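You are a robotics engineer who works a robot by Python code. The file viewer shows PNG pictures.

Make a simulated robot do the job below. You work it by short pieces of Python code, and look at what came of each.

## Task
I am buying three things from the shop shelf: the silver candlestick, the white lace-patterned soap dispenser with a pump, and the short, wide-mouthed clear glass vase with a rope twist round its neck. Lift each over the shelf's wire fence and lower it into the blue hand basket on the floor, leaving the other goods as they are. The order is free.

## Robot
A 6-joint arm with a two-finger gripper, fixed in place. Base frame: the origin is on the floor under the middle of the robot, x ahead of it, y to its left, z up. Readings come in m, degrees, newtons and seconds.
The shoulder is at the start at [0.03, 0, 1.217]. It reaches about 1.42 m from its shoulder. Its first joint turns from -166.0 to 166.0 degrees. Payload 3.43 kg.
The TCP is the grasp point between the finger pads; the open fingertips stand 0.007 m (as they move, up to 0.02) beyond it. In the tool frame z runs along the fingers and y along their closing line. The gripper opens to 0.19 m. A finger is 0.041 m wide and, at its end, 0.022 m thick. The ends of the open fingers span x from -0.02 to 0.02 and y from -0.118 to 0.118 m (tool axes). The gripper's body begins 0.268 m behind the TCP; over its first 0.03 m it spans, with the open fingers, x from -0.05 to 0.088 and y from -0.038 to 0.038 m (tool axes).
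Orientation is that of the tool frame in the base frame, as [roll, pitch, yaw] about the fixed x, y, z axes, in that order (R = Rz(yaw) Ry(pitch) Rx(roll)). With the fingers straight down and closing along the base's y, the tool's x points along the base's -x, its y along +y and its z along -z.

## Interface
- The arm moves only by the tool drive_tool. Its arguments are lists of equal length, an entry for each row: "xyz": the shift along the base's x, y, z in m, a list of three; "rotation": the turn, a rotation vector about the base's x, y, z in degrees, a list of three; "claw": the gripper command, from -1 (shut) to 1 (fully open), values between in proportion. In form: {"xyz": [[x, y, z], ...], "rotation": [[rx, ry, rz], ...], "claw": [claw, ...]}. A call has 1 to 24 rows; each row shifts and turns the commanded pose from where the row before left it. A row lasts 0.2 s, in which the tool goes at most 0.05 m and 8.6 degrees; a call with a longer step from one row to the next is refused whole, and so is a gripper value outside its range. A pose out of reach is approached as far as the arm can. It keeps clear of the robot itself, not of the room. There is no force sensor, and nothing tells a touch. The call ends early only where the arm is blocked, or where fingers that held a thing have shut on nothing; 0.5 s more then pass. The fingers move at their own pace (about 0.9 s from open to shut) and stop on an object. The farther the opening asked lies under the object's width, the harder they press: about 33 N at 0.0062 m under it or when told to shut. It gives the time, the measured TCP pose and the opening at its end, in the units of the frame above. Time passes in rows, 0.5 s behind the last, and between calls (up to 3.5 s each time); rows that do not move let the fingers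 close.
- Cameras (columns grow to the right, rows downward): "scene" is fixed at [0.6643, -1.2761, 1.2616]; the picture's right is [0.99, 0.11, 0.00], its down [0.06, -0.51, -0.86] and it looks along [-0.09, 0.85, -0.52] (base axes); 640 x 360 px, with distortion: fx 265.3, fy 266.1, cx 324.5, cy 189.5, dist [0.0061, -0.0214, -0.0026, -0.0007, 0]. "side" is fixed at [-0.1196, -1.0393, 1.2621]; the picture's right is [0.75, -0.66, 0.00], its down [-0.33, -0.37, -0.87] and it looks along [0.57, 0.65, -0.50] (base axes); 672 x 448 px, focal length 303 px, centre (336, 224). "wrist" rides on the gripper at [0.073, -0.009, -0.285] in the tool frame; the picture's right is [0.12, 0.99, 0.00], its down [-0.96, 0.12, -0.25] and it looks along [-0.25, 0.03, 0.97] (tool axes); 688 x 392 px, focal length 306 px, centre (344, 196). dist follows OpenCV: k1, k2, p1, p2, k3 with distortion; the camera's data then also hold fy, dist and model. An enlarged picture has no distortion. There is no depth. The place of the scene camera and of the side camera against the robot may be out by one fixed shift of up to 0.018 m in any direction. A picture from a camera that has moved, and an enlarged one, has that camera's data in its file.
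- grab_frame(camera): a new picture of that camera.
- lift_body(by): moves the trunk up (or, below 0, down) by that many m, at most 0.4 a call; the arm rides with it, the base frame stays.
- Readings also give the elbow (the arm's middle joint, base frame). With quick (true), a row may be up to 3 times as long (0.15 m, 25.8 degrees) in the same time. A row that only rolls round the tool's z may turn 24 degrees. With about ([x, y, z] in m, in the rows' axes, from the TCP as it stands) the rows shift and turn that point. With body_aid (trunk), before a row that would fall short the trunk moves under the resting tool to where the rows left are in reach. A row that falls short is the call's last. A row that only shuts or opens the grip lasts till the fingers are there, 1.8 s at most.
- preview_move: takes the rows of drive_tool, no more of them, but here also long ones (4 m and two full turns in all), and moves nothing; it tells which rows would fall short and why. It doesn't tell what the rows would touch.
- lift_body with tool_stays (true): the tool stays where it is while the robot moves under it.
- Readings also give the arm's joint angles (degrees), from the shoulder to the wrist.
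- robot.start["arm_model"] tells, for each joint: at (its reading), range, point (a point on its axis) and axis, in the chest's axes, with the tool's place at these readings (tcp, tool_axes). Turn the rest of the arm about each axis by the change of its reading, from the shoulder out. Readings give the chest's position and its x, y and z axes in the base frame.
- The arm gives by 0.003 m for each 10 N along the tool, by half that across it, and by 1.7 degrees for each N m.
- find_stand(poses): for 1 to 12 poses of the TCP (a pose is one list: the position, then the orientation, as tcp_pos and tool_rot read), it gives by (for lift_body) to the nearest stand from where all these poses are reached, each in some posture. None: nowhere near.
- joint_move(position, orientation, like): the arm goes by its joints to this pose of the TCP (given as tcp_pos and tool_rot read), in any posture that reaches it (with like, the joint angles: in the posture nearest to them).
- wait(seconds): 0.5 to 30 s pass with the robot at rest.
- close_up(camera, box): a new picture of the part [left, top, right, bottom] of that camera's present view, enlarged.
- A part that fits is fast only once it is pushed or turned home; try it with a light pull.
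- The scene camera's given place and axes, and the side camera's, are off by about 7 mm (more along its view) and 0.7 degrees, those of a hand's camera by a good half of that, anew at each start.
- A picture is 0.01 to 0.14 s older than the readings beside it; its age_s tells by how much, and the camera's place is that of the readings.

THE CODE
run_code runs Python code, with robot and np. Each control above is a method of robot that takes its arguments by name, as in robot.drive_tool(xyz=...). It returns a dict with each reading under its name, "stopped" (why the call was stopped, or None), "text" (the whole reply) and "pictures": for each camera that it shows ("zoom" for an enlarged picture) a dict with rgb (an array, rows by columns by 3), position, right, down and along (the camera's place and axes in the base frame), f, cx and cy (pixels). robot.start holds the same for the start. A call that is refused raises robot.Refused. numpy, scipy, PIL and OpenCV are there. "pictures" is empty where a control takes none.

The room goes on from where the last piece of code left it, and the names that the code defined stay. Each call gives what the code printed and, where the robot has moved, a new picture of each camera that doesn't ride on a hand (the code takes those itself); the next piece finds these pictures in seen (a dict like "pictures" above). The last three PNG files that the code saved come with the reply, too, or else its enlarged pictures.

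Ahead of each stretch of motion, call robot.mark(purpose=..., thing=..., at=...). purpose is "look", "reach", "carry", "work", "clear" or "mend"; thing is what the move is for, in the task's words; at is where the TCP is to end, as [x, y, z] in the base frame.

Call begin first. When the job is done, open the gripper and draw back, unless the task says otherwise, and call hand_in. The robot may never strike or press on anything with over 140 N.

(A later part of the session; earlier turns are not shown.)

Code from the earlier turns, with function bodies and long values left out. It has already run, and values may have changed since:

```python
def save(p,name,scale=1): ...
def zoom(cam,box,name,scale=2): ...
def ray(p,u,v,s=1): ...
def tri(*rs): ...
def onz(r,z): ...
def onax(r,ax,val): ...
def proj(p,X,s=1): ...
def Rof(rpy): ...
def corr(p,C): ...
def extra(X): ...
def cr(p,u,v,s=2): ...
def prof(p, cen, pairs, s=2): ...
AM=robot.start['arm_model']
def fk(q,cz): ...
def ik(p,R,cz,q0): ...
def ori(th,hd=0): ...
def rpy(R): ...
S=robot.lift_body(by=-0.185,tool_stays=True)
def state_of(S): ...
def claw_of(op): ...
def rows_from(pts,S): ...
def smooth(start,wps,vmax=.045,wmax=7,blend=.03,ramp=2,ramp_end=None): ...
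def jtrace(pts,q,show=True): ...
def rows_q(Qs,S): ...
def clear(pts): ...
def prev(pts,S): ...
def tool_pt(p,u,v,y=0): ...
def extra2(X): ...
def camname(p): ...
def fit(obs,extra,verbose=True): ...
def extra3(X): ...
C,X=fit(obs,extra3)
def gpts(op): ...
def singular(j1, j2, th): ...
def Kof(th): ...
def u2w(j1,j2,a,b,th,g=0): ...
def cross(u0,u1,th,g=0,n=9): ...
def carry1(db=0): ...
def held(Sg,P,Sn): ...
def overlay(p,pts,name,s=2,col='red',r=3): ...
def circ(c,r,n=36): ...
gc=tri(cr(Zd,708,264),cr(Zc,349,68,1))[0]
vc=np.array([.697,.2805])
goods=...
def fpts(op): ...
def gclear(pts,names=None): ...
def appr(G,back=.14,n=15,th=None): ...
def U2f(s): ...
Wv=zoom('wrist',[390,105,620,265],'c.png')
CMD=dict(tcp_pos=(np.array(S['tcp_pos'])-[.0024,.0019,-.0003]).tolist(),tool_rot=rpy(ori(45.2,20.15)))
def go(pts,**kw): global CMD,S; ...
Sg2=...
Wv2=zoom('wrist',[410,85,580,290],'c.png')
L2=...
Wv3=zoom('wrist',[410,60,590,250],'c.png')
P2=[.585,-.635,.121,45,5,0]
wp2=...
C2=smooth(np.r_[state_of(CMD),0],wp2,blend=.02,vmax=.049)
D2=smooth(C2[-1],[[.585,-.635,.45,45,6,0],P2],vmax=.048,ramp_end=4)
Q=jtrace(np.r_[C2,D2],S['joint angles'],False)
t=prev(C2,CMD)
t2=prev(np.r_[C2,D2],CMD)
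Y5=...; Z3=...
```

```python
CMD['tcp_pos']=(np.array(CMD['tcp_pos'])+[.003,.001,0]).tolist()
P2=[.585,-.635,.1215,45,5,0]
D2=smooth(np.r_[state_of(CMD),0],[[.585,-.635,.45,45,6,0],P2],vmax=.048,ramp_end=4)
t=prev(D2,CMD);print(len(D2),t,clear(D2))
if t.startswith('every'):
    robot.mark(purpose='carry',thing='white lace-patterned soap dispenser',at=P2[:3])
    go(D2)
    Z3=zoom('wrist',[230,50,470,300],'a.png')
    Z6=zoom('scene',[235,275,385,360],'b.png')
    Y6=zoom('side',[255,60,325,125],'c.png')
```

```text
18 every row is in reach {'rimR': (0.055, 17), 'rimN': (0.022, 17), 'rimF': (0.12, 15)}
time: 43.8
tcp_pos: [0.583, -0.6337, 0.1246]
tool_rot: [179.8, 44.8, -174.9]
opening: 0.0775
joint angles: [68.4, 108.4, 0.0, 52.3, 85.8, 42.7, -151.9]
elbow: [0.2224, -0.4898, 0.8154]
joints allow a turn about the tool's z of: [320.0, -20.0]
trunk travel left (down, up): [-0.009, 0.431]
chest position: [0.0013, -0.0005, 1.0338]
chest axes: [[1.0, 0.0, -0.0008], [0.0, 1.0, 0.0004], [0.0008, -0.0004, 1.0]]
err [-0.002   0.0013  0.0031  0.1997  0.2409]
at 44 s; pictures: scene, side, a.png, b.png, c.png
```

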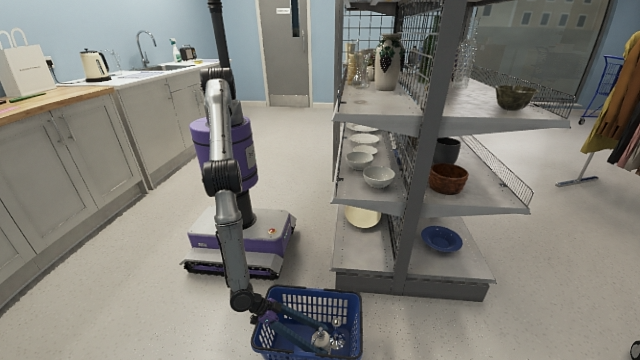

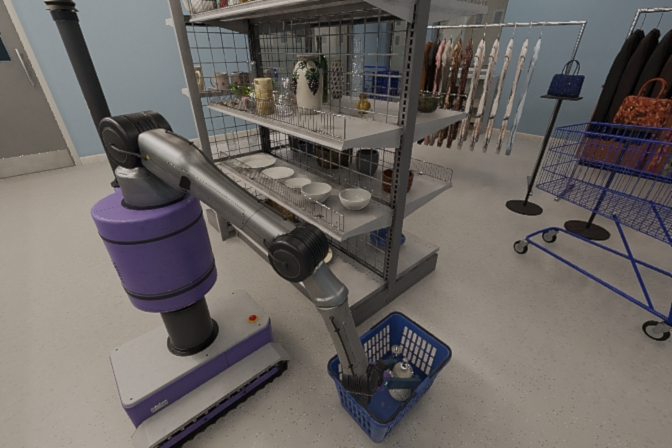

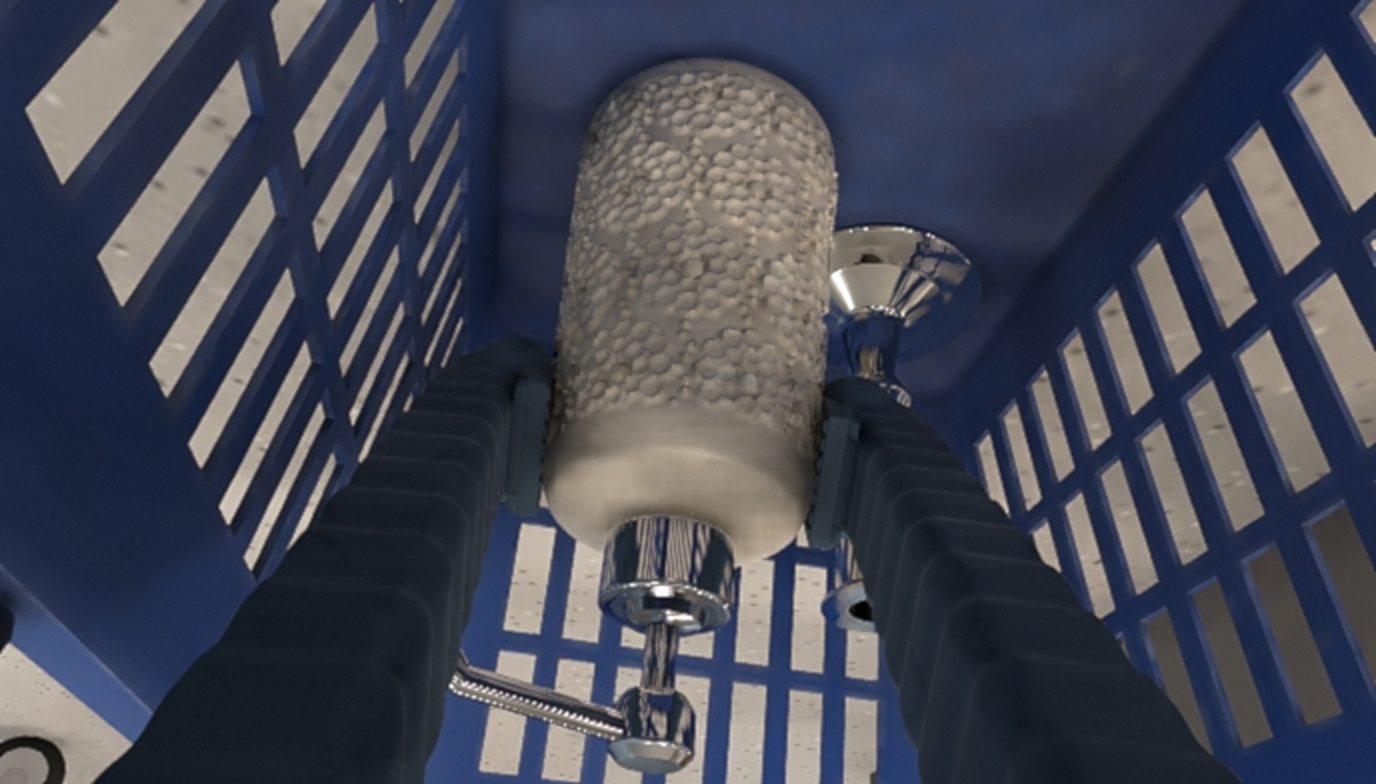

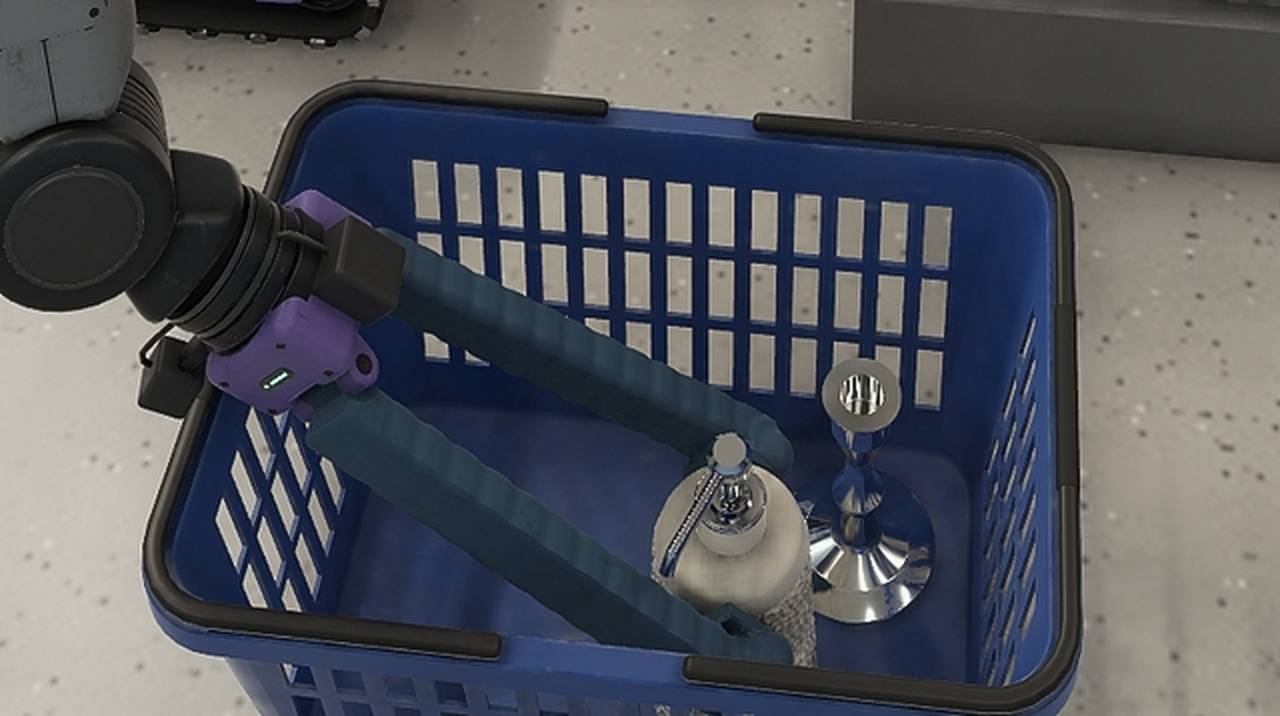

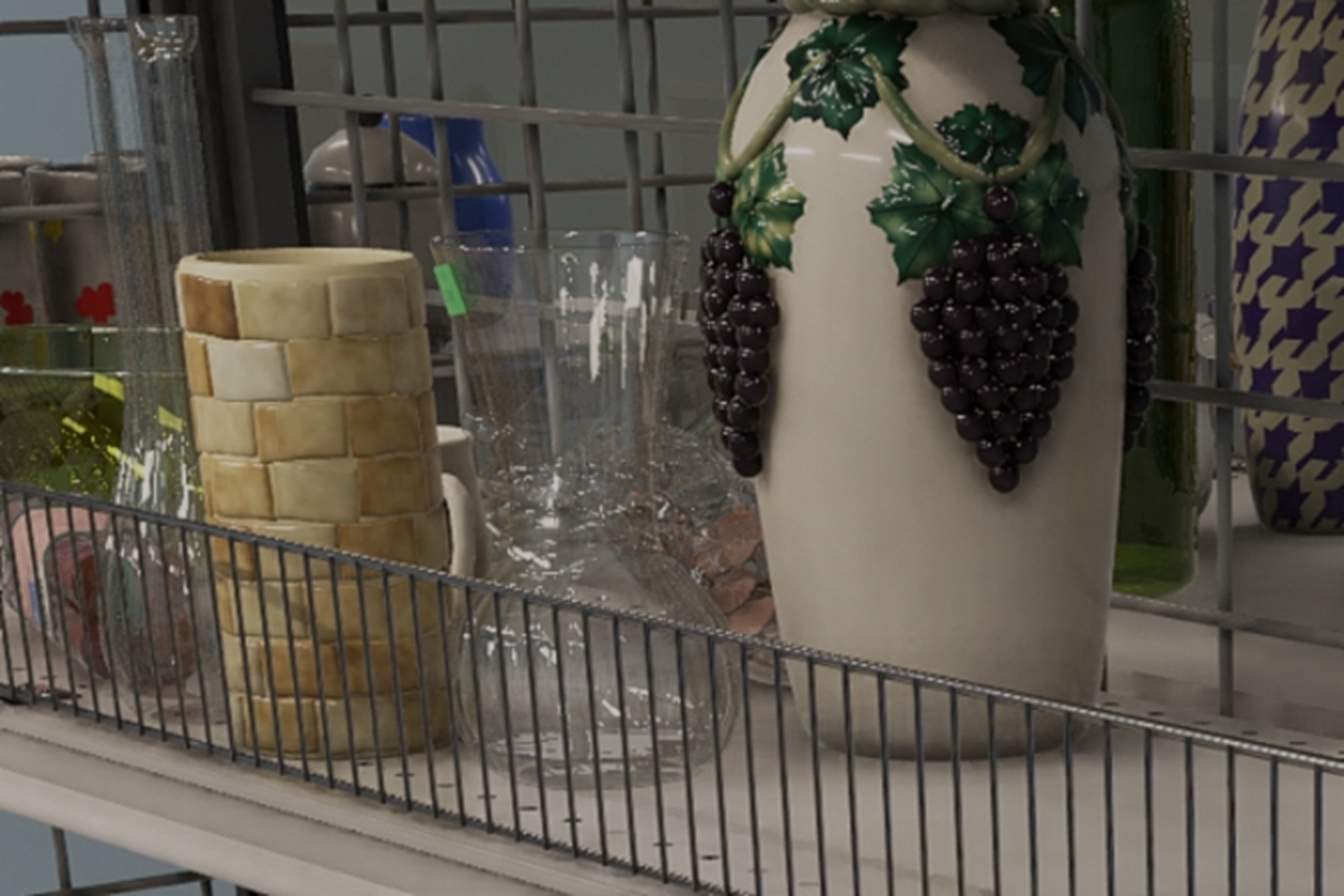

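```python
Z7=zoom('side',[370,335,450,410],'a.png')
print('knot',tri(cr(Wv,512,422),cr(Wv2,803,428),cr(Wv3,675,343),cr(Y5,490,267)),tri(cr(Wv,512,422),cr(Wv2,803,428),cr(Wv3,675,343),cr(Y6,478,428)))
print('tag',tri(cr(Wv,545,548),cr(Wv2,858,575),cr(Wv3,706,440),cr(Y5,481,152)),X['tag'])
print('rim',tri(cr(Y5,578,115),cr(Y6,560,238)),'bulb',tri(cr(Y5,554,490),cr(Y6,598,672)),tri(cr(Y5,554,490),cr(Wv2,618,205),cr(Wv3,550,200),cr(Wv,373,212)))
print('mug',tri(cr(Y5,486,121),cr(Y6,298,260)),tri(cr(Y5,486,121),cr(Wv3,1026,520),cr(Wv,851,662)))
print(prof(Y5,vc,[(470,115),(686,115),(486,200),(654,200),(497,280),(632,280),(486,315),(638,315),(484,345),(640,345),(482,378),(640,378),(433,490),(675,490)]))
print('grape L',tri(cr(Y5,722,322),cr(Y6,747,463)),'grape F',tri(cr(Y5,861,350),cr(Y6,1004,477)))
print(prof(Y5,gc[:2],[(737,250),(707,230),(736,350)]),prof(Y6,gc[:2],[(755,490),(700,290)]))
print('jug handle',tri(cr(Y5,717,380),cr(Y6,462,520)))
```

```text
knot (array([0.6655, 0.2917, 1.0931]), [0.0012, 0.0007, 0.0007, 0.0013]) (array([0.6669, 0.293 , 1.0923]), [0.0008, 0.001, 0.0002, 0.0001])
tag (array([0.6589, 0.2879, 1.1341]), [0.0006, 0.0017, 0.0009, 0.0005]) [0.65881413 0.28769132 1.13551511]
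rim (array([0.6956, 0.2781, 1.1487]), [0.0004, 0.0004]) bulb (array([0.6958, 0.2766, 1.0121]), [0.002, 0.002]) (array([0.6948, 0.2803, 1.0084]), [0.0014, 0.0014, 0.0009, 0.0005])
mug (array([0.6598, 0.3891, 1.1385]), [0.0002, 0.0002]) (array([0.6592, 0.3918, 1.1377]), [0.001, 0.0008, 0.0002])
[(np.float64(1.1479), -0.0436), (np.float64(1.1485), 0.0407), (np.float64(1.1176), -0.0356), (np.float64(1.1183), 0.0307), (np.float64(1.0885), -0.0295), (np.float64(1.0892), 0.0244), (np.float64(1.0756), -0.0331), (np.float64(1.0764), 0.0278), (np.float64(1.0644), -0.0333), (np.float64(1.0652), 0.0295), (np.float64(1.0519), -0.0333), (np.float64(1.0529), 0.0305), (np.float64(1.0088), -0.0511), (np.float64(1.0106), 0.0482)]
grape L (array([0.7579, 0.2694, 1.076 ]), [0.0007, 0.0007]) grape F (array([0.8054, 0.1862, 1.0756]), [0.0001, 0.0001])
[(np.float64(1.103), -0.0637), (np.float64(1.1099), -0.0759), (np.float64(1.0669), -0.0607)] [(np.float64(1.0656), -0.0635), (np.float64(1.1294), -0.078)]
jug handle (array([0.7719, 0.4862, 1.0317]), [0.0053, 0.0053])
at 44 s; pictures: a.png
```

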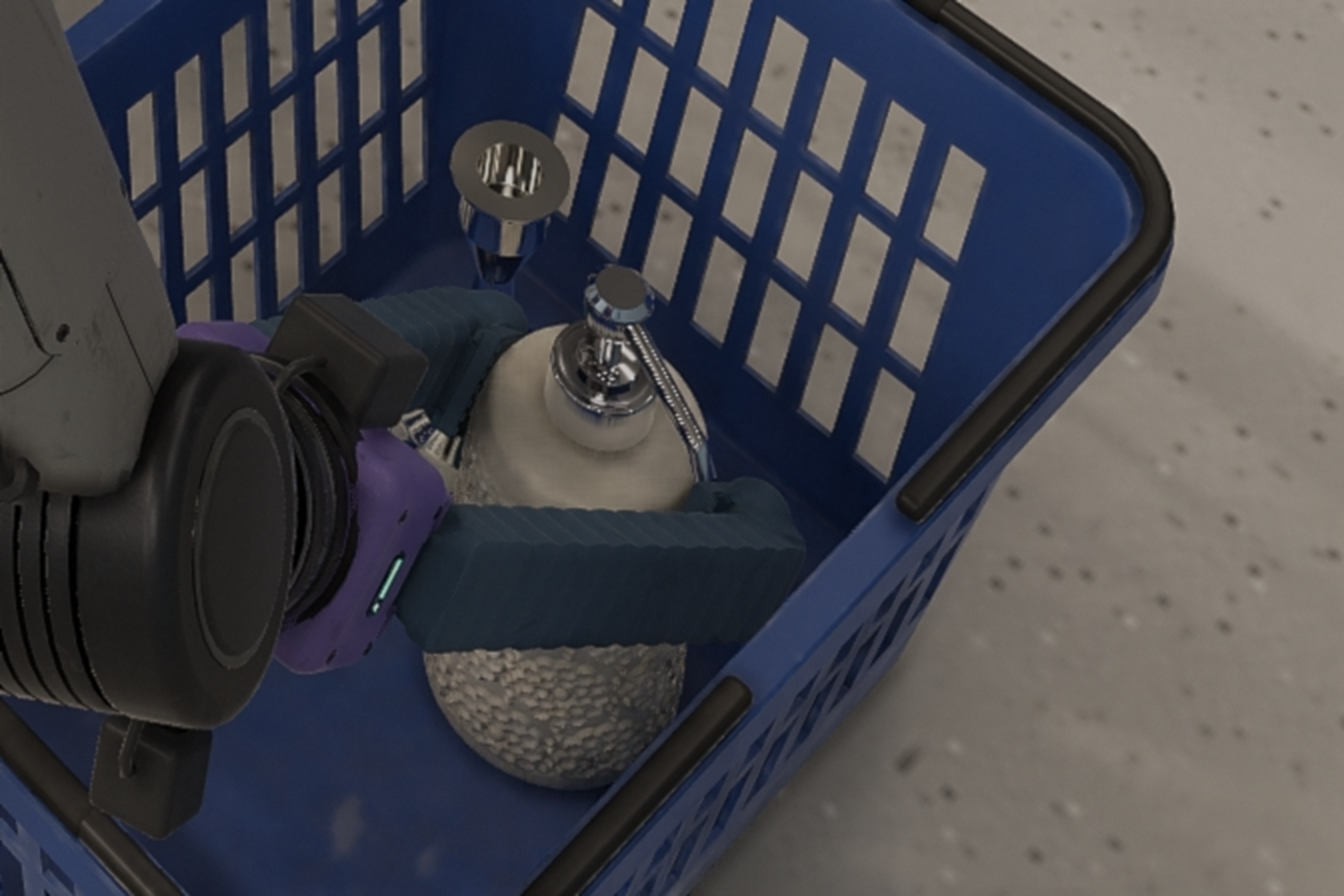

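```python
pt=tri(cr(Z6,730,448),cr(Z7,621,287));print('pump',pt,'gap',pt[0][2]-.2084-.0018, tri(cr(Z6,861,395),cr(Z7,510,170)))
vc=np.array([.6953,.2793])
goods['vase']=(vc,[.98,1.01,1.035,1.052,1.076,1.089,1.118,1.149],[.035,.05,.044,.032,.031,.027,.033,.0425])
goods['mug']=(np.array([.6595,.390]),[.98,1.139],[.040,.041])
goods['grape']=(gc[:2],[.98,1.065,1.1,1.15,1.2,1.237],[.056,.066,.072,.072,.055,.05])
goods['disp']=(pt[0][:2]+[.002,0],np.array([.98,1.105,1.12,1.13,1.189])-.976,[.045,.040,.036,.017,.012])
goods['cand']=(np.array([.6395,-.552]),[0,.02,.09,.118,.138,.146],[.045,.012,.014,.016,.019,.021])
for th in (46,48,50):
  for hd in (14,17,20):
    h=np.array([np.cos(np.radians(hd)),np.sin(np.radians(hd))])
    G=np.r_[vc+.002*h,1.088,th,hd,.083]; print('vase',th,hd,gclear(appr(G,th=30,back=.09),['vase','mug','grape']),clear(appr(G,th=45,back=.12)).get('upper'),jtrace([G],AM['at'],False).round(1), clear([[.495,-.562,.1125,th,18,.085]]))
```

```text
pump (array([ 0.5775, -0.6357,  0.2184]), [0.0004, 0.0004]) gap 0.00820000000000001 (array([ 0.6374, -0.5516,  0.1419]), [0.0003, 0.0003])
vase 46 14 {'vase': 0.0067, 'grape': 0.0186, 'mug': 0.0107} (0.062, 14) [[-28.4   2.3   0.  123.8 -43.   14.7  52.5]] {'rimN': (0.01, 0), 'rimL': (0.035, 0), 'rimR': (0.086, 0)}
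vase 46 17 {'vase': 0.0067, 'grape': 0.0152, 'mug': 0.011} (0.059, 13) [[-26.5   2.    0.  124.2 -32.9  12.2  39.2]] {'rimN': (0.01, 0), 'rimL': (0.035, 0), 'rimR': (0.086, 0)}
vase 46 20 {'vase': 0.0067, 'grape': 0.0119, 'mug': 0.011} (0.056, 12) [[-24.6   1.8   0.  124.4 -17.7  10.4  20.7]] {'rimN': (0.01, 0), 'rimL': (0.035, 0), 'rimR': (0.086, 0)}
vase 48 14 {'vase': 0.0055, 'grape': 0.0187, 'mug': 0.0107} (0.051, 13) [[-28.1   2.7   0.  121.8 -33.6  17.1  43. ]] {'rimN': (0.017, 0), 'rimL': (0.034, 0), 'rimR': (0.089, 0)}
vase 48 17 {'vase': 0.0055, 'grape': 0.0153, 'mug': 0.011} (0.049, 13) [[-26.3   2.4   0.  122.1 -24.4  15.1  30.6]] {'rimN': (0.017, 0), 'rimL': (0.034, 0), 'rimR': (0.089, 0)}
vase 48 20 {'vase': 0.0055, 'grape': 0.012, 'mug': 0.011} (0.046, 12) [[-24.5   2.3   0.  122.3 -12.5  13.9  15.5]] {'rimN': (0.017, 0), 'rimL': (0.034, 0), 'rimR': (0.089, 0)}
vase 50 14 {'vase': 0.0042, 'grape': 0.0189, 'mug': 0.0107} (0.041, 13) [[-27.8   3.2   0.  119.7 -26.7  19.9  36. ]] {'rimN': (0.023, 0), 'rimL': (0.034, 0), 'rimR': (0.091, 0)}
vase 50 17 {'vase': 0.0042, 'grape': 0.0155, 'mug': 0.011} (0.039, 12) [[-26.1   3.    0.  120.1 -18.8  18.3  24.9]] {'rimN': (0.023, 0), 'rimL': (0.034, 0), 'rimR': (0.091, 0)}
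vase 50 20 {'vase': 0.0042, 'grape': 0.0122, 'mug': 0.011} (0.036, 12) [[-24.3   2.8   0.  120.2  -9.4  17.3  12.3]] {'rimN': (0.023, 0), 'rimL': (0.034, 0), 'rimR': (0.091, 0)}
at 44 s; pictures: none, as the robot has not moved
```

```python
h=np.array([np.cos(np.radians(19)),np.sin(np.radians(19))])
G3=np.r_[vc+.002*h,1.088,49,19,.084]
PG3=np.r_[G3[:2]-.085*h,1.15,49,19,.084]
s1=np.r_[state_of(CMD),0]; s1[2]-=.007; s2=s1.copy(); s2[5]=.099
b=s2.copy(); b[:3]-=ori(45,5)[:,2]*.10
U1=smooth(s2,[b,[.515,-.63,.33,49,7,.095],[.525,-.56,.60,56,9,.084]],vmax=.049,blend=.012,ramp=3,ramp_end=1)
wpU=[[.53,-.445,.89,63,8,.084],[.524,-.28,1.09,71,5,.084],[.54,-.09,1.155,66,8,.084],[.55,.10,1.175,54,16,.084],[.575,.225,1.175,49,19,.084],PG3]
U2=smooth(U1[-1],wpU,vmax=.049,blend=.025,ramp=1)
Q=jtrace(np.r_[U1,U2],S['joint angles'],False); print(Q[:,[0,1,5,6]].round(0).astype(int).tolist())
allp=np.r_[U1,U2,smooth(PG3,[G3])]
dense=smooth(s2,[b,[.515,-.63,.33,49,7,.095]],vmax=.005,wmax=.7,blend=.012)
sp=held(Sg2,X['spout'],S)-[0,0,.007]
print('spout clear',min(np.linalg.norm(fpts(w[5])@ori(w[3],w[4]).T+w[:3]-sp,axis=1).min() for w in dense),gclear(dense,['disp','cand']))
t=prev(allp,CMD);print(len(U1),len(U2),clear(allp),gclear(allp),t)
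if t.startswith('every'):
    robot.mark(purpose='carry',thing='white lace-patterned soap dispenser',at=s1[:3].tolist())
    go([s1])
    Z3=zoom('wrist',[230,50,470,300],'a.png')
    Z7b=zoom('side',[370,335,450,410],'b.png')
```

```text
[[69, 109, 43, -152], [70, 107, 43, -155], [72, 103, 44, -159], [74, 98, 43, -162], [73, 92, 42, -164], [72, 87, 41, -164], [72, 81, 40, -163], [71, 76, 38, -163], [70, 71, 37, -162], [69, 66, 36, -160], [68, 61, 35, -156], [66, 56, 34, -152], [66, 53, 33, -149], [65, 51, 33, -146], [64, 45, 32, -141], [63, 40, 32, -134], [61, 35, 32, -126], [60, 31, 33, -117], [58, 26, 35, -108], [56, 21, 37, -98], [54, 17, 39, -90], [51, 12, 41, -81], [48, 8, 44, -72], [45, 5, 48, -64], [41, 2, 52, -56], [37, -1, 54, -50], [33, -4, 54, -46], [28, -7, 54, -42], [23, -10, 54, -36], [17, -12, 53, -32], [11, -14, 49, -28], [5, -16, 46, -24], [-1, -18, 41, -19], [-8, -18, 37, -12], [-16, -17, 33, -3], [-22, -15, 30, 7], [-26, -11, 26, 14], [-26, -8, 24, 16]]
spout clear 0.005735620751301001 {'disp': 0.0078, 'cand': 0.0203}
13 25 {'rimN': (0.024, 0), 'rimL': (0.095, 0), 'rimR': (0.026, 2), 'lower': (0.046, 21), 'shelf': (0.04, 22), 'fence': (0.042, 40), 'upper': (0.044, 42), 'upfence': (0.082, 42)} {'vase': 0.0052, 'grape': 0.0132, 'mug': 0.0105, 'disp': 0.0081, 'cand': 0.0264} every row is in reach
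time: 44.4
tcp_pos: [0.5834, -0.6331, 0.1184]
tool_rot: [-179.7, 45.0, -174.5]
opening: 0.0775
joint angles: [68.5, 109.3, 0.0, 51.3, 86.2, 42.8, -152.3]
elbow: [0.2231, -0.4881, 0.8039]
joints allow a turn about the tool's z of: [320.0, -20.0]
trunk travel left (down, up): [-0.009, 0.431]
chest position: [0.001, -0.0002, 1.0339]
chest axes: [[1.0, 0.0, -0.0005], [0.0, 1.0, 0.0001], [0.0005, -0.0001, 1.0]]
err [-0.0016  0.0019  0.0039 -0.0006  0.2879]
at 44 s; pictures: scene, side, a.png, b.png
```

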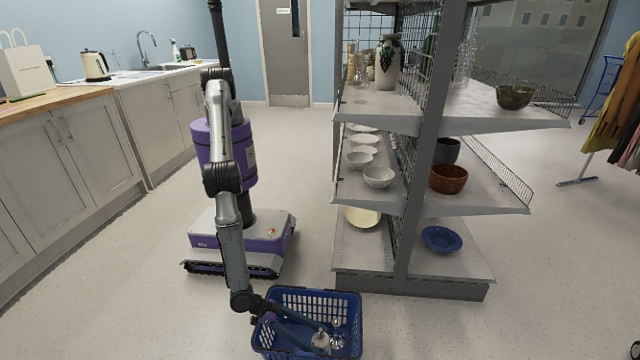

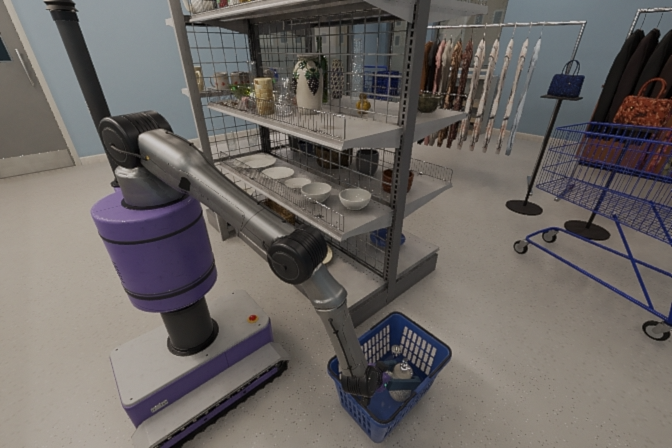

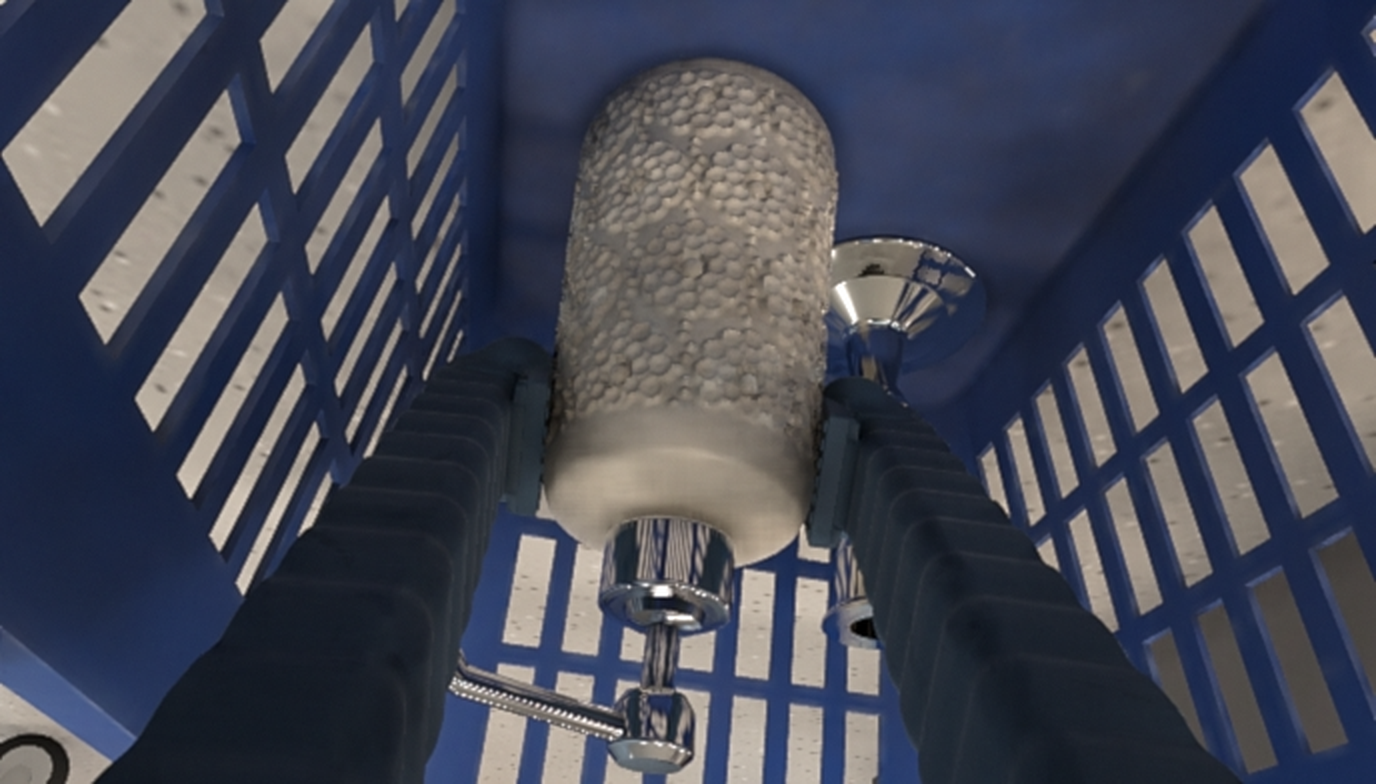

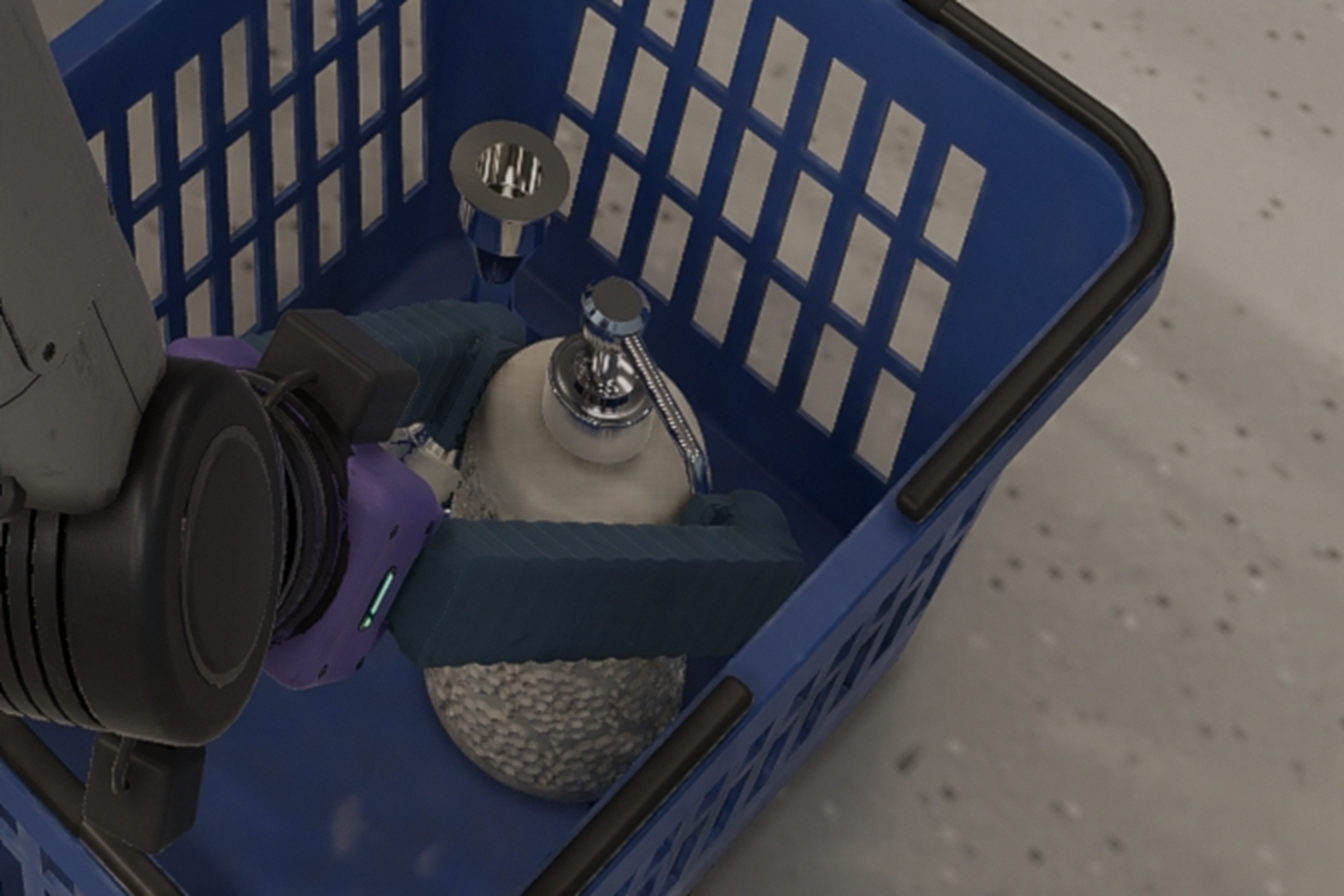

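```python
CMD['tcp_pos']=(np.array(CMD['tcp_pos'])+[-.001,.001,.002]).tolist()
s2=np.r_[state_of(CMD),.101]
b=s2.copy(); b[:3]-=ori(39,5)[:,2]*.105
wU=[b,[.497,-.625,.33,50,8,.095],[.515,-.54,.66,57,9,.084]]
U1=smooth(s2,wU,vmax=.049,blend=.01,ramp=3,ramp_end=1)
U2=smooth(U1[-1],wpU,vmax=.049,blend=.025,ramp=1)
allp=np.r_[U1,U2,smooth(PG3,[G3])]
poly=np.r_[[s2],U1[:7]]; dense=np.array([a+(c-a)*t for a,c in zip(poly,poly[1:]) for t in np.linspace(0,1,6)])
sp=held(Sg2,X['spout'],S)
print('spout clear',np.round([np.linalg.norm(fpts(w[5])@ori(w[3],w[4]).T+w[:3]-sp,axis=1).min() for w in dense],3),gclear(dense,['disp','cand']),clear(dense))
t=prev(allp,CMD);t1=prev(U1,CMD);print(len(U1),len(U2),t,t1,jtrace(U1,S['joint angles'],False)[:,6].min())
if t.startswith('every') and t1.startswith('every') and clear(dense)['rimN'][0]>.012:
    robot.mark(purpose='clear',thing='white lace-patterned soap dispenser',at=U1[-1][:3].tolist())
    go(np.r_[[s2],U1])
    Z6=zoom('scene',[235,275,385,360],'b.png')
    Z7=zoom('side',[370,335,450,410],'c.png')
```

```text
spout clear [0.013 0.014 0.014 0.014 0.014 0.015 0.015 0.015 0.015 0.016 0.016 0.016 0.016 0.017 0.018 0.019 0.019 0.02  0.02  0.019 0.018 0.017 0.017 0.019 0.019 0.019
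 0.023 0.03  0.036 0.043 0.043 0.049 0.056 0.063 0.07  0.076 0.076 0.084 0.091 0.099 0.107 0.115] {'disp': 0.0077, 'cand': 0.0197} {'rimN': (0.017, 0), 'rimL': (0.092, 31), 'rimR': (0.025, 24)}
15 23 every row is in reach every row is in reach -164.40858720725498
time: 48.3
tcp_pos: [0.5148, -0.5381, 0.6575]
tool_rot: [-179.6, 32.8, -170.9]
opening: 0.0842
joint angles: [65.3, 46.1, 0.0, 114.4, 75.3, 32.5, -144.1]
elbow: [0.2151, -0.4006, 1.3984]
joints allow a turn about the tool's z of: [310.0, -30.0]
trunk travel left (down, up): [-0.009, 0.431]
chest position: [0.001, -0.0003, 1.0337]
chest axes: [[1.0, 0.0, -0.0005], [0.0, 1.0, 0.0002], [0.0005, -0.0002, 1.0]]
err [-0.0002  0.0019 -0.0025  0.1989 -0.1167]
at 48 s; pictures: scene, side, b.png, c.png
```

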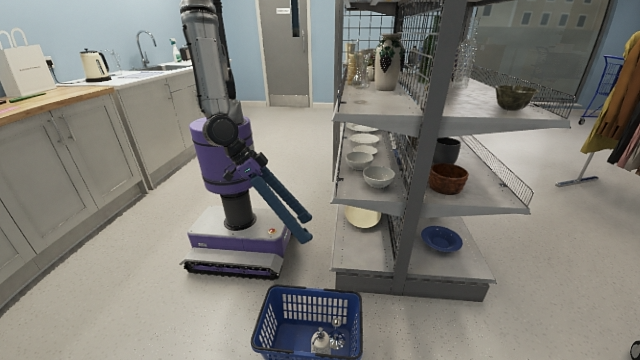

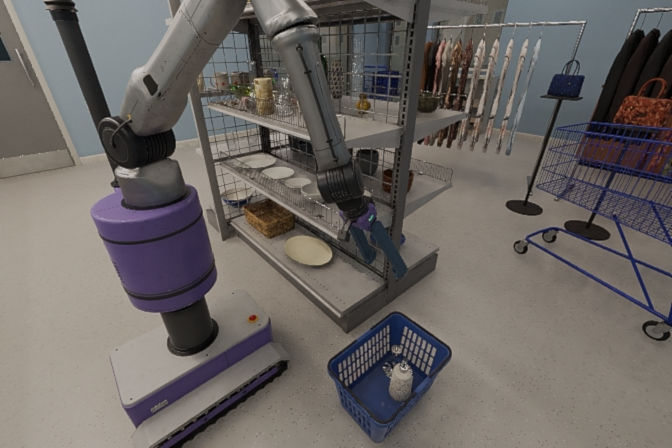

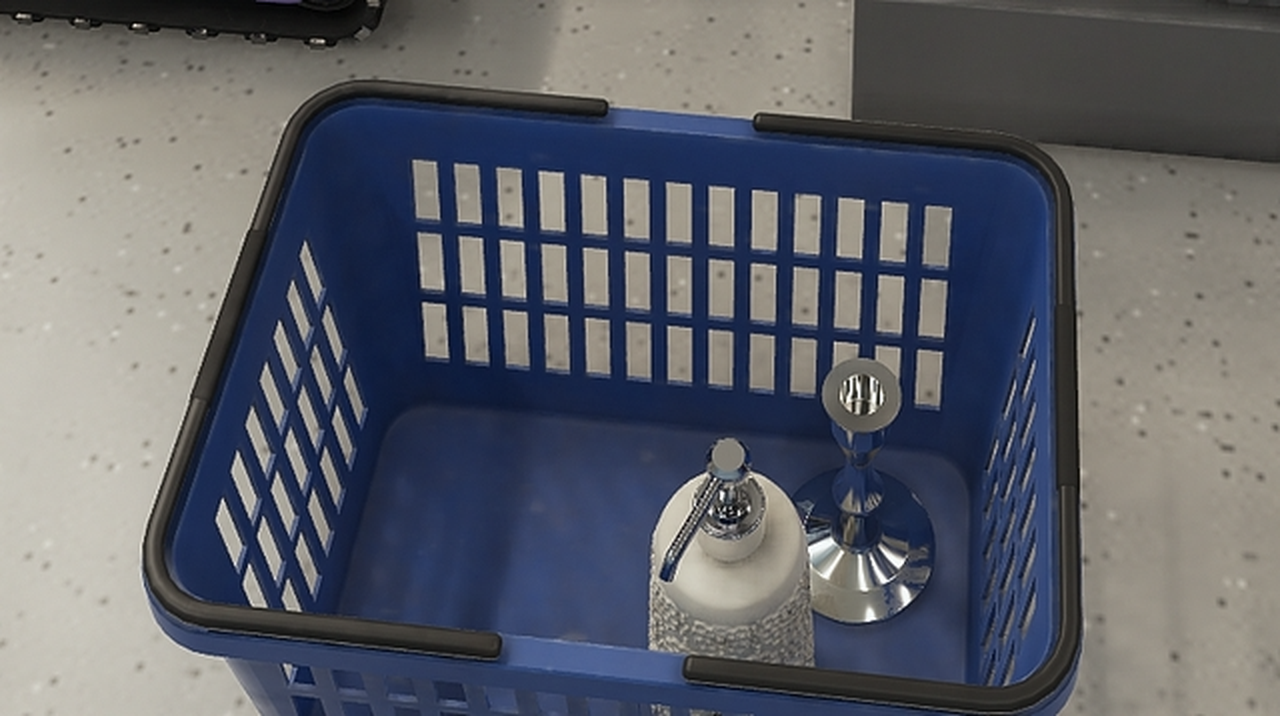

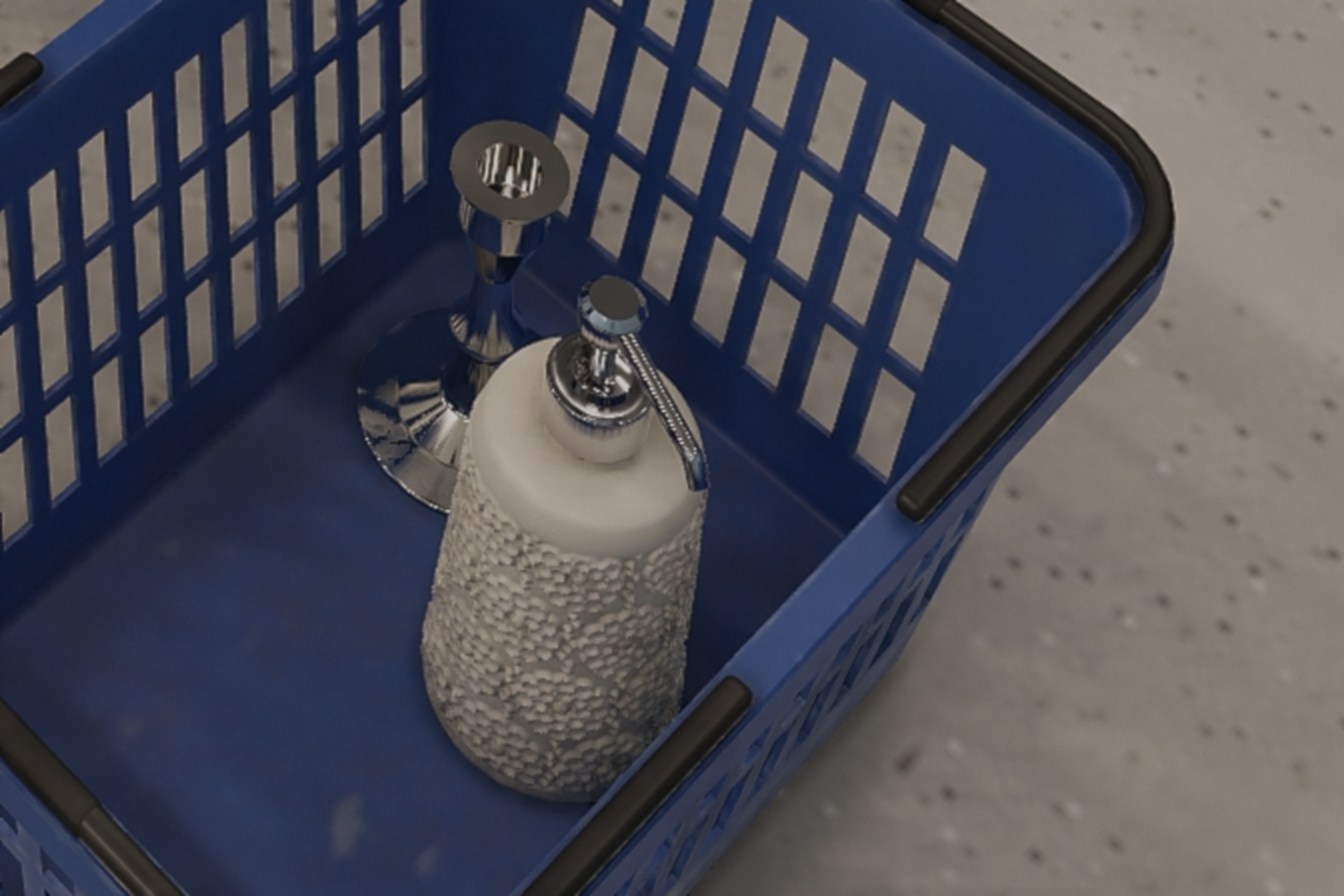

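```python
print('pump',tri(cr(Z6,728,453),cr(Z7,614,298)))
U2=smooth(np.r_[state_of(CMD),.084],wpU,vmax=.049,blend=.025,ramp=1,ramp_end=2)
t=prev(U2,CMD);print(len(U2),clear(U2),gclear(U2),t)
if t.startswith('every') and len(U2)<=24:
    robot.mark(purpose='reach',thing='clear glass vase with a rope twist',at=G3[:3].tolist())
    go(U2)
    W5=zoom('wrist',[250,80,480,270],'a.png'); S5=dict(S)
    pts=np.r_[[X['tag']],circ([*vc,1.149],.0425),circ([*vc,1.01],.05),circ([.6595,.39,1.138],.041)]
    overlay(W5,pts,'a.png',r=2)
    Y3=zoom('scene',[330,35,400,100],'b.png')
    Y4=zoom('side',[250,45,325,120],'c.png')
```

```text
pump (array([ 0.5764, -0.6346,  0.2126]), [0.0003, 0.0003])
24 {'lower': (0.045, 7), 'shelf': (0.041, 8), 'fence': (0.057, 9), 'upper': (0.081, 23), 'upfence': (0.113, 23)} {'vase': 0.0276, 'grape': 0.096, 'mug': 0.0381, 'disp': 0.4472, 'cand': 0.5207} every row is in reach
time: 53.7
tcp_pos: [0.6146, 0.2532, 1.1476]
tool_rot: [-179.9, 40.7, -161.0]
opening: 0.0842
joint angles: [-26.6, -8.6, 0.0, 123.5, -11.9, 25.2, 16.5]
elbow: [-0.0067, -0.0165, 1.6036]
joints allow a turn about the tool's z of: [160.0, -190.0]
trunk travel left (down, up): [-0.009, 0.431]
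chest position: [0.0008, 0.0, 1.0338]
chest axes: [[1.0, 0.0, -0.0003], [0.0, 1.0, -0.0001], [0.0003, 0.0001, 1.0]]
err [-0.0022  0.0009 -0.0024  0.2999 -0.0652]
at 54 s; pictures: scene, side, a.png, b.png, c.png
```

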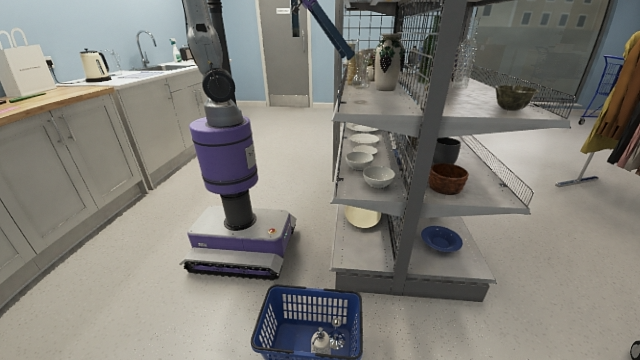

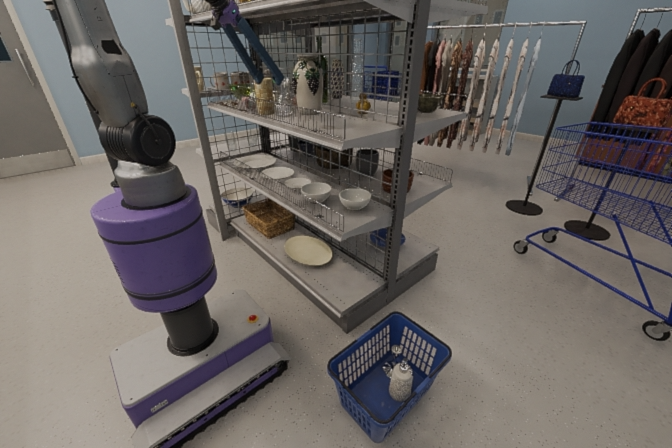

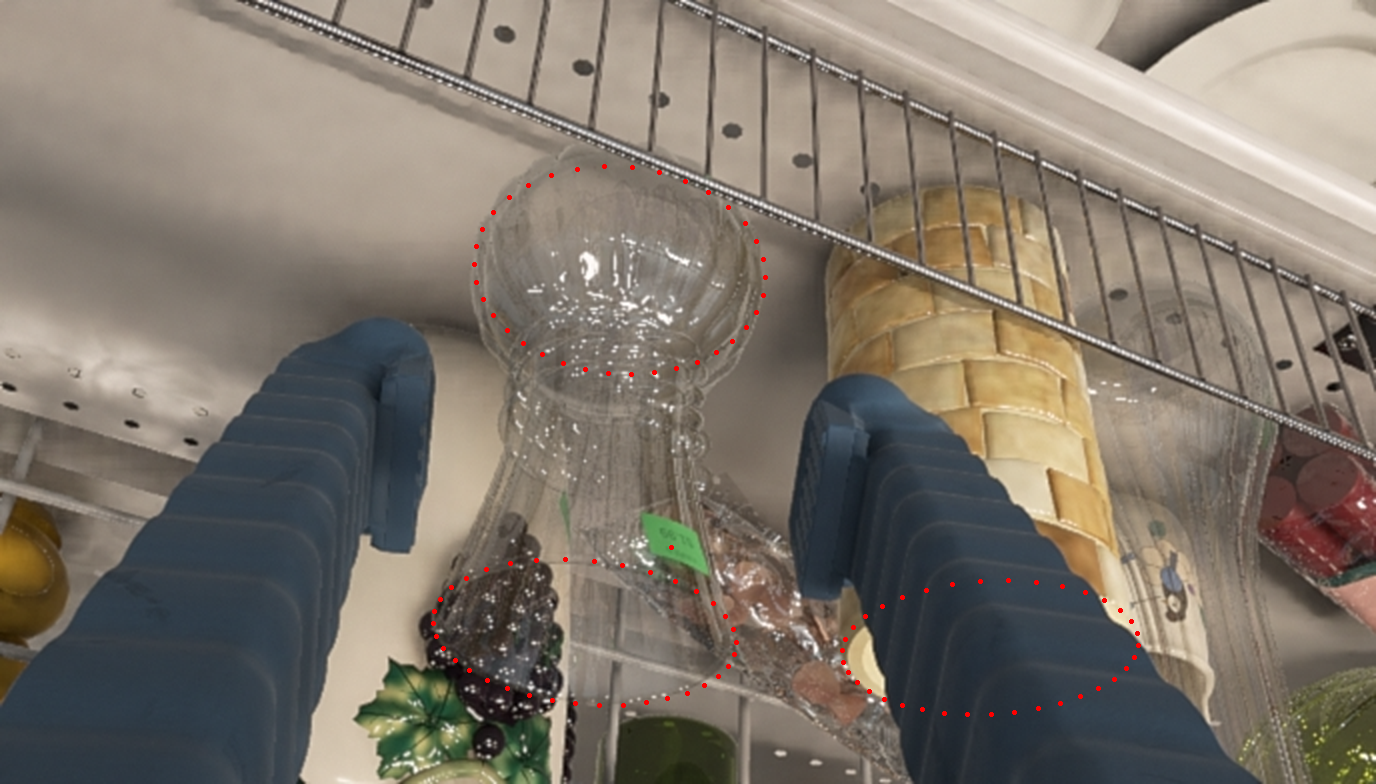

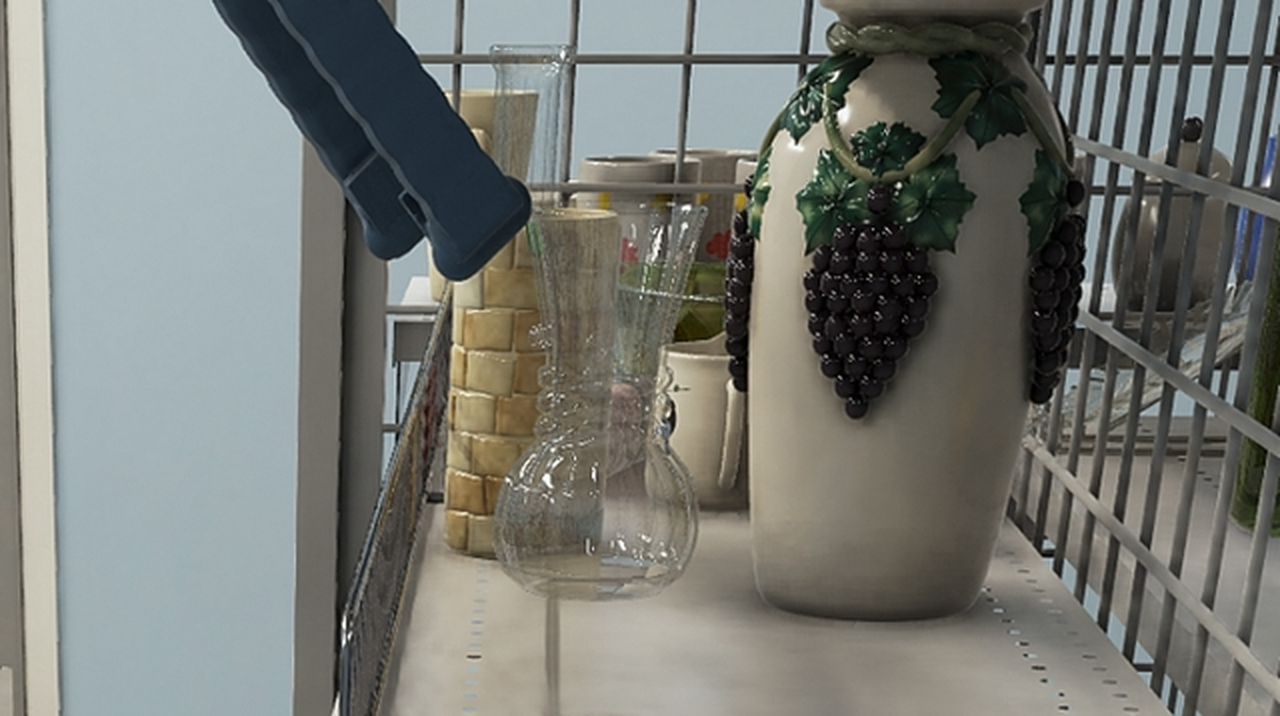

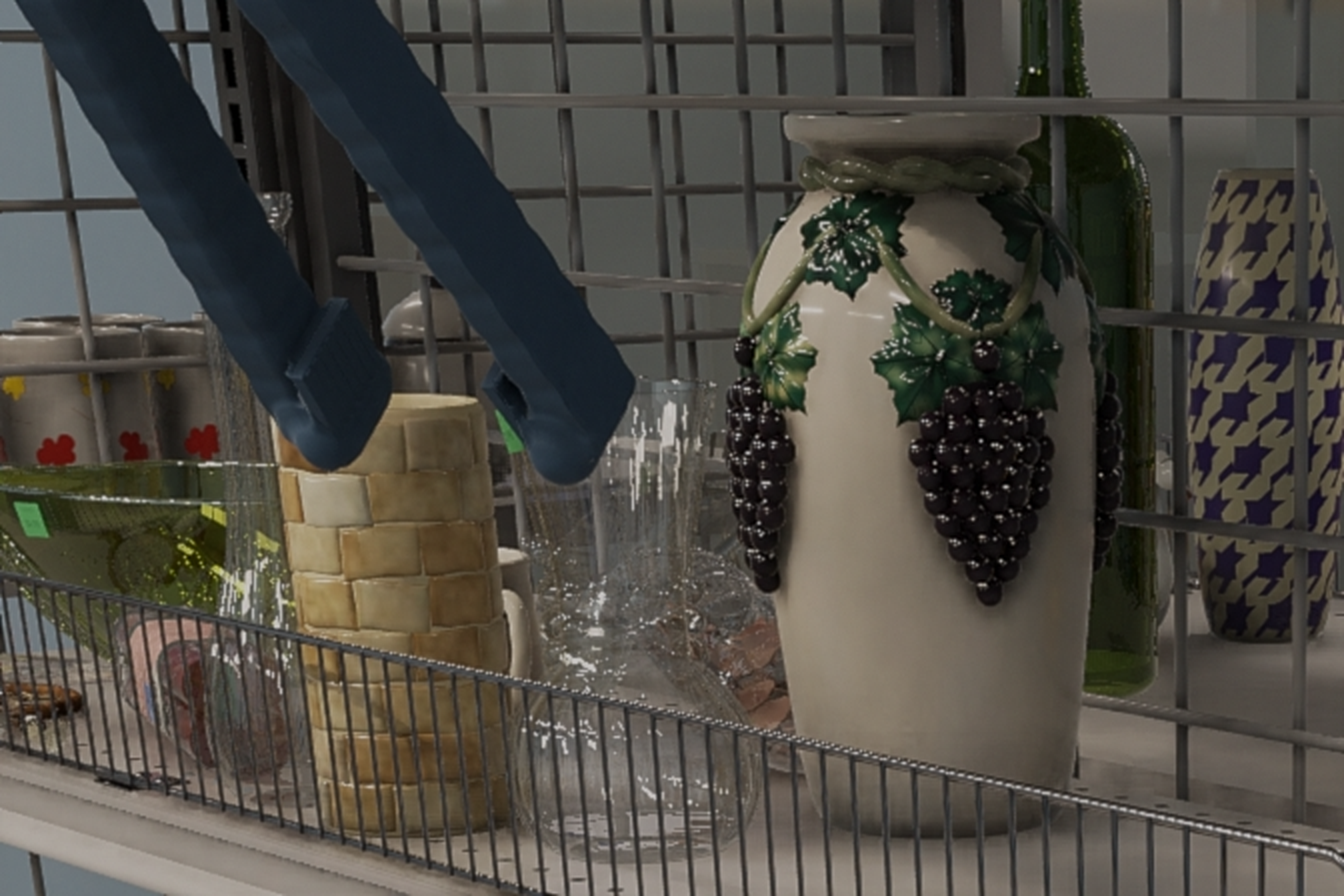

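```python
CMD['tcp_pos']=(np.array(CMD['tcp_pos'])+[-.0015,.001,-.002]).tolist()
m=np.r_[G3[:2]-.052*h,1.114,49,19,.084]
A3=smooth(np.r_[state_of(CMD),.084],[m,G3],vmax=.026,blend=.012,ramp=1,ramp_end=2)
t=prev(A3,CMD);print(clear(A3),gclear(A3),t)
if t.startswith('every'):
    robot.mark(purpose='reach',thing='clear glass vase with a rope twist',at=G3[:3].tolist())
    go(np.r_[A3,[np.r_[G3[:5],0]]]); Sg3=dict(S)
    Zgrip3=zoom('wrist',[230,50,500,280],'a.png')
    Y3=zoom('scene',[330,35,400,100],'b.png')
    Y4=zoom('side',[250,45,325,120],'c.png')
```

```text
{'upper': (0.044, 5), 'upfence': (0.082, 5), 'fence': (0.032, 2), 'shelf': (0.08, 5), 'lower': (0.12, 5)} {'vase': 0.0052, 'grape': 0.0132, 'mug': 0.0105, 'disp': 1.2022, 'cand': 1.1847} every row is in reach
time: 56.6
tcp_pos: [0.6978, 0.2789, 1.0903]
tool_rot: [-179.6, 40.9, -160.8]
opening: 0.0736
joint angles: [-24.9, 2.3, 0.0, 120.9, -14.3, 16.5, 18.1]
elbow: [0.0918, 0.028, 1.6045]
joints allow a turn about the tool's z of: [160.0, -190.0]
trunk travel left (down, up): [-0.009, 0.431]
chest position: [0.0009, -0.0001, 1.0338]
chest axes: [[1.0, 0.0, -0.0004], [0.0, 1.0, 0.0], [0.0004, 0.0, 1.0]]
err [ 0.0006 -0.0011  0.0023  0.0989 -0.0619]
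at 57 s; pictures: scene, side, a.png, b.png, c.png
```

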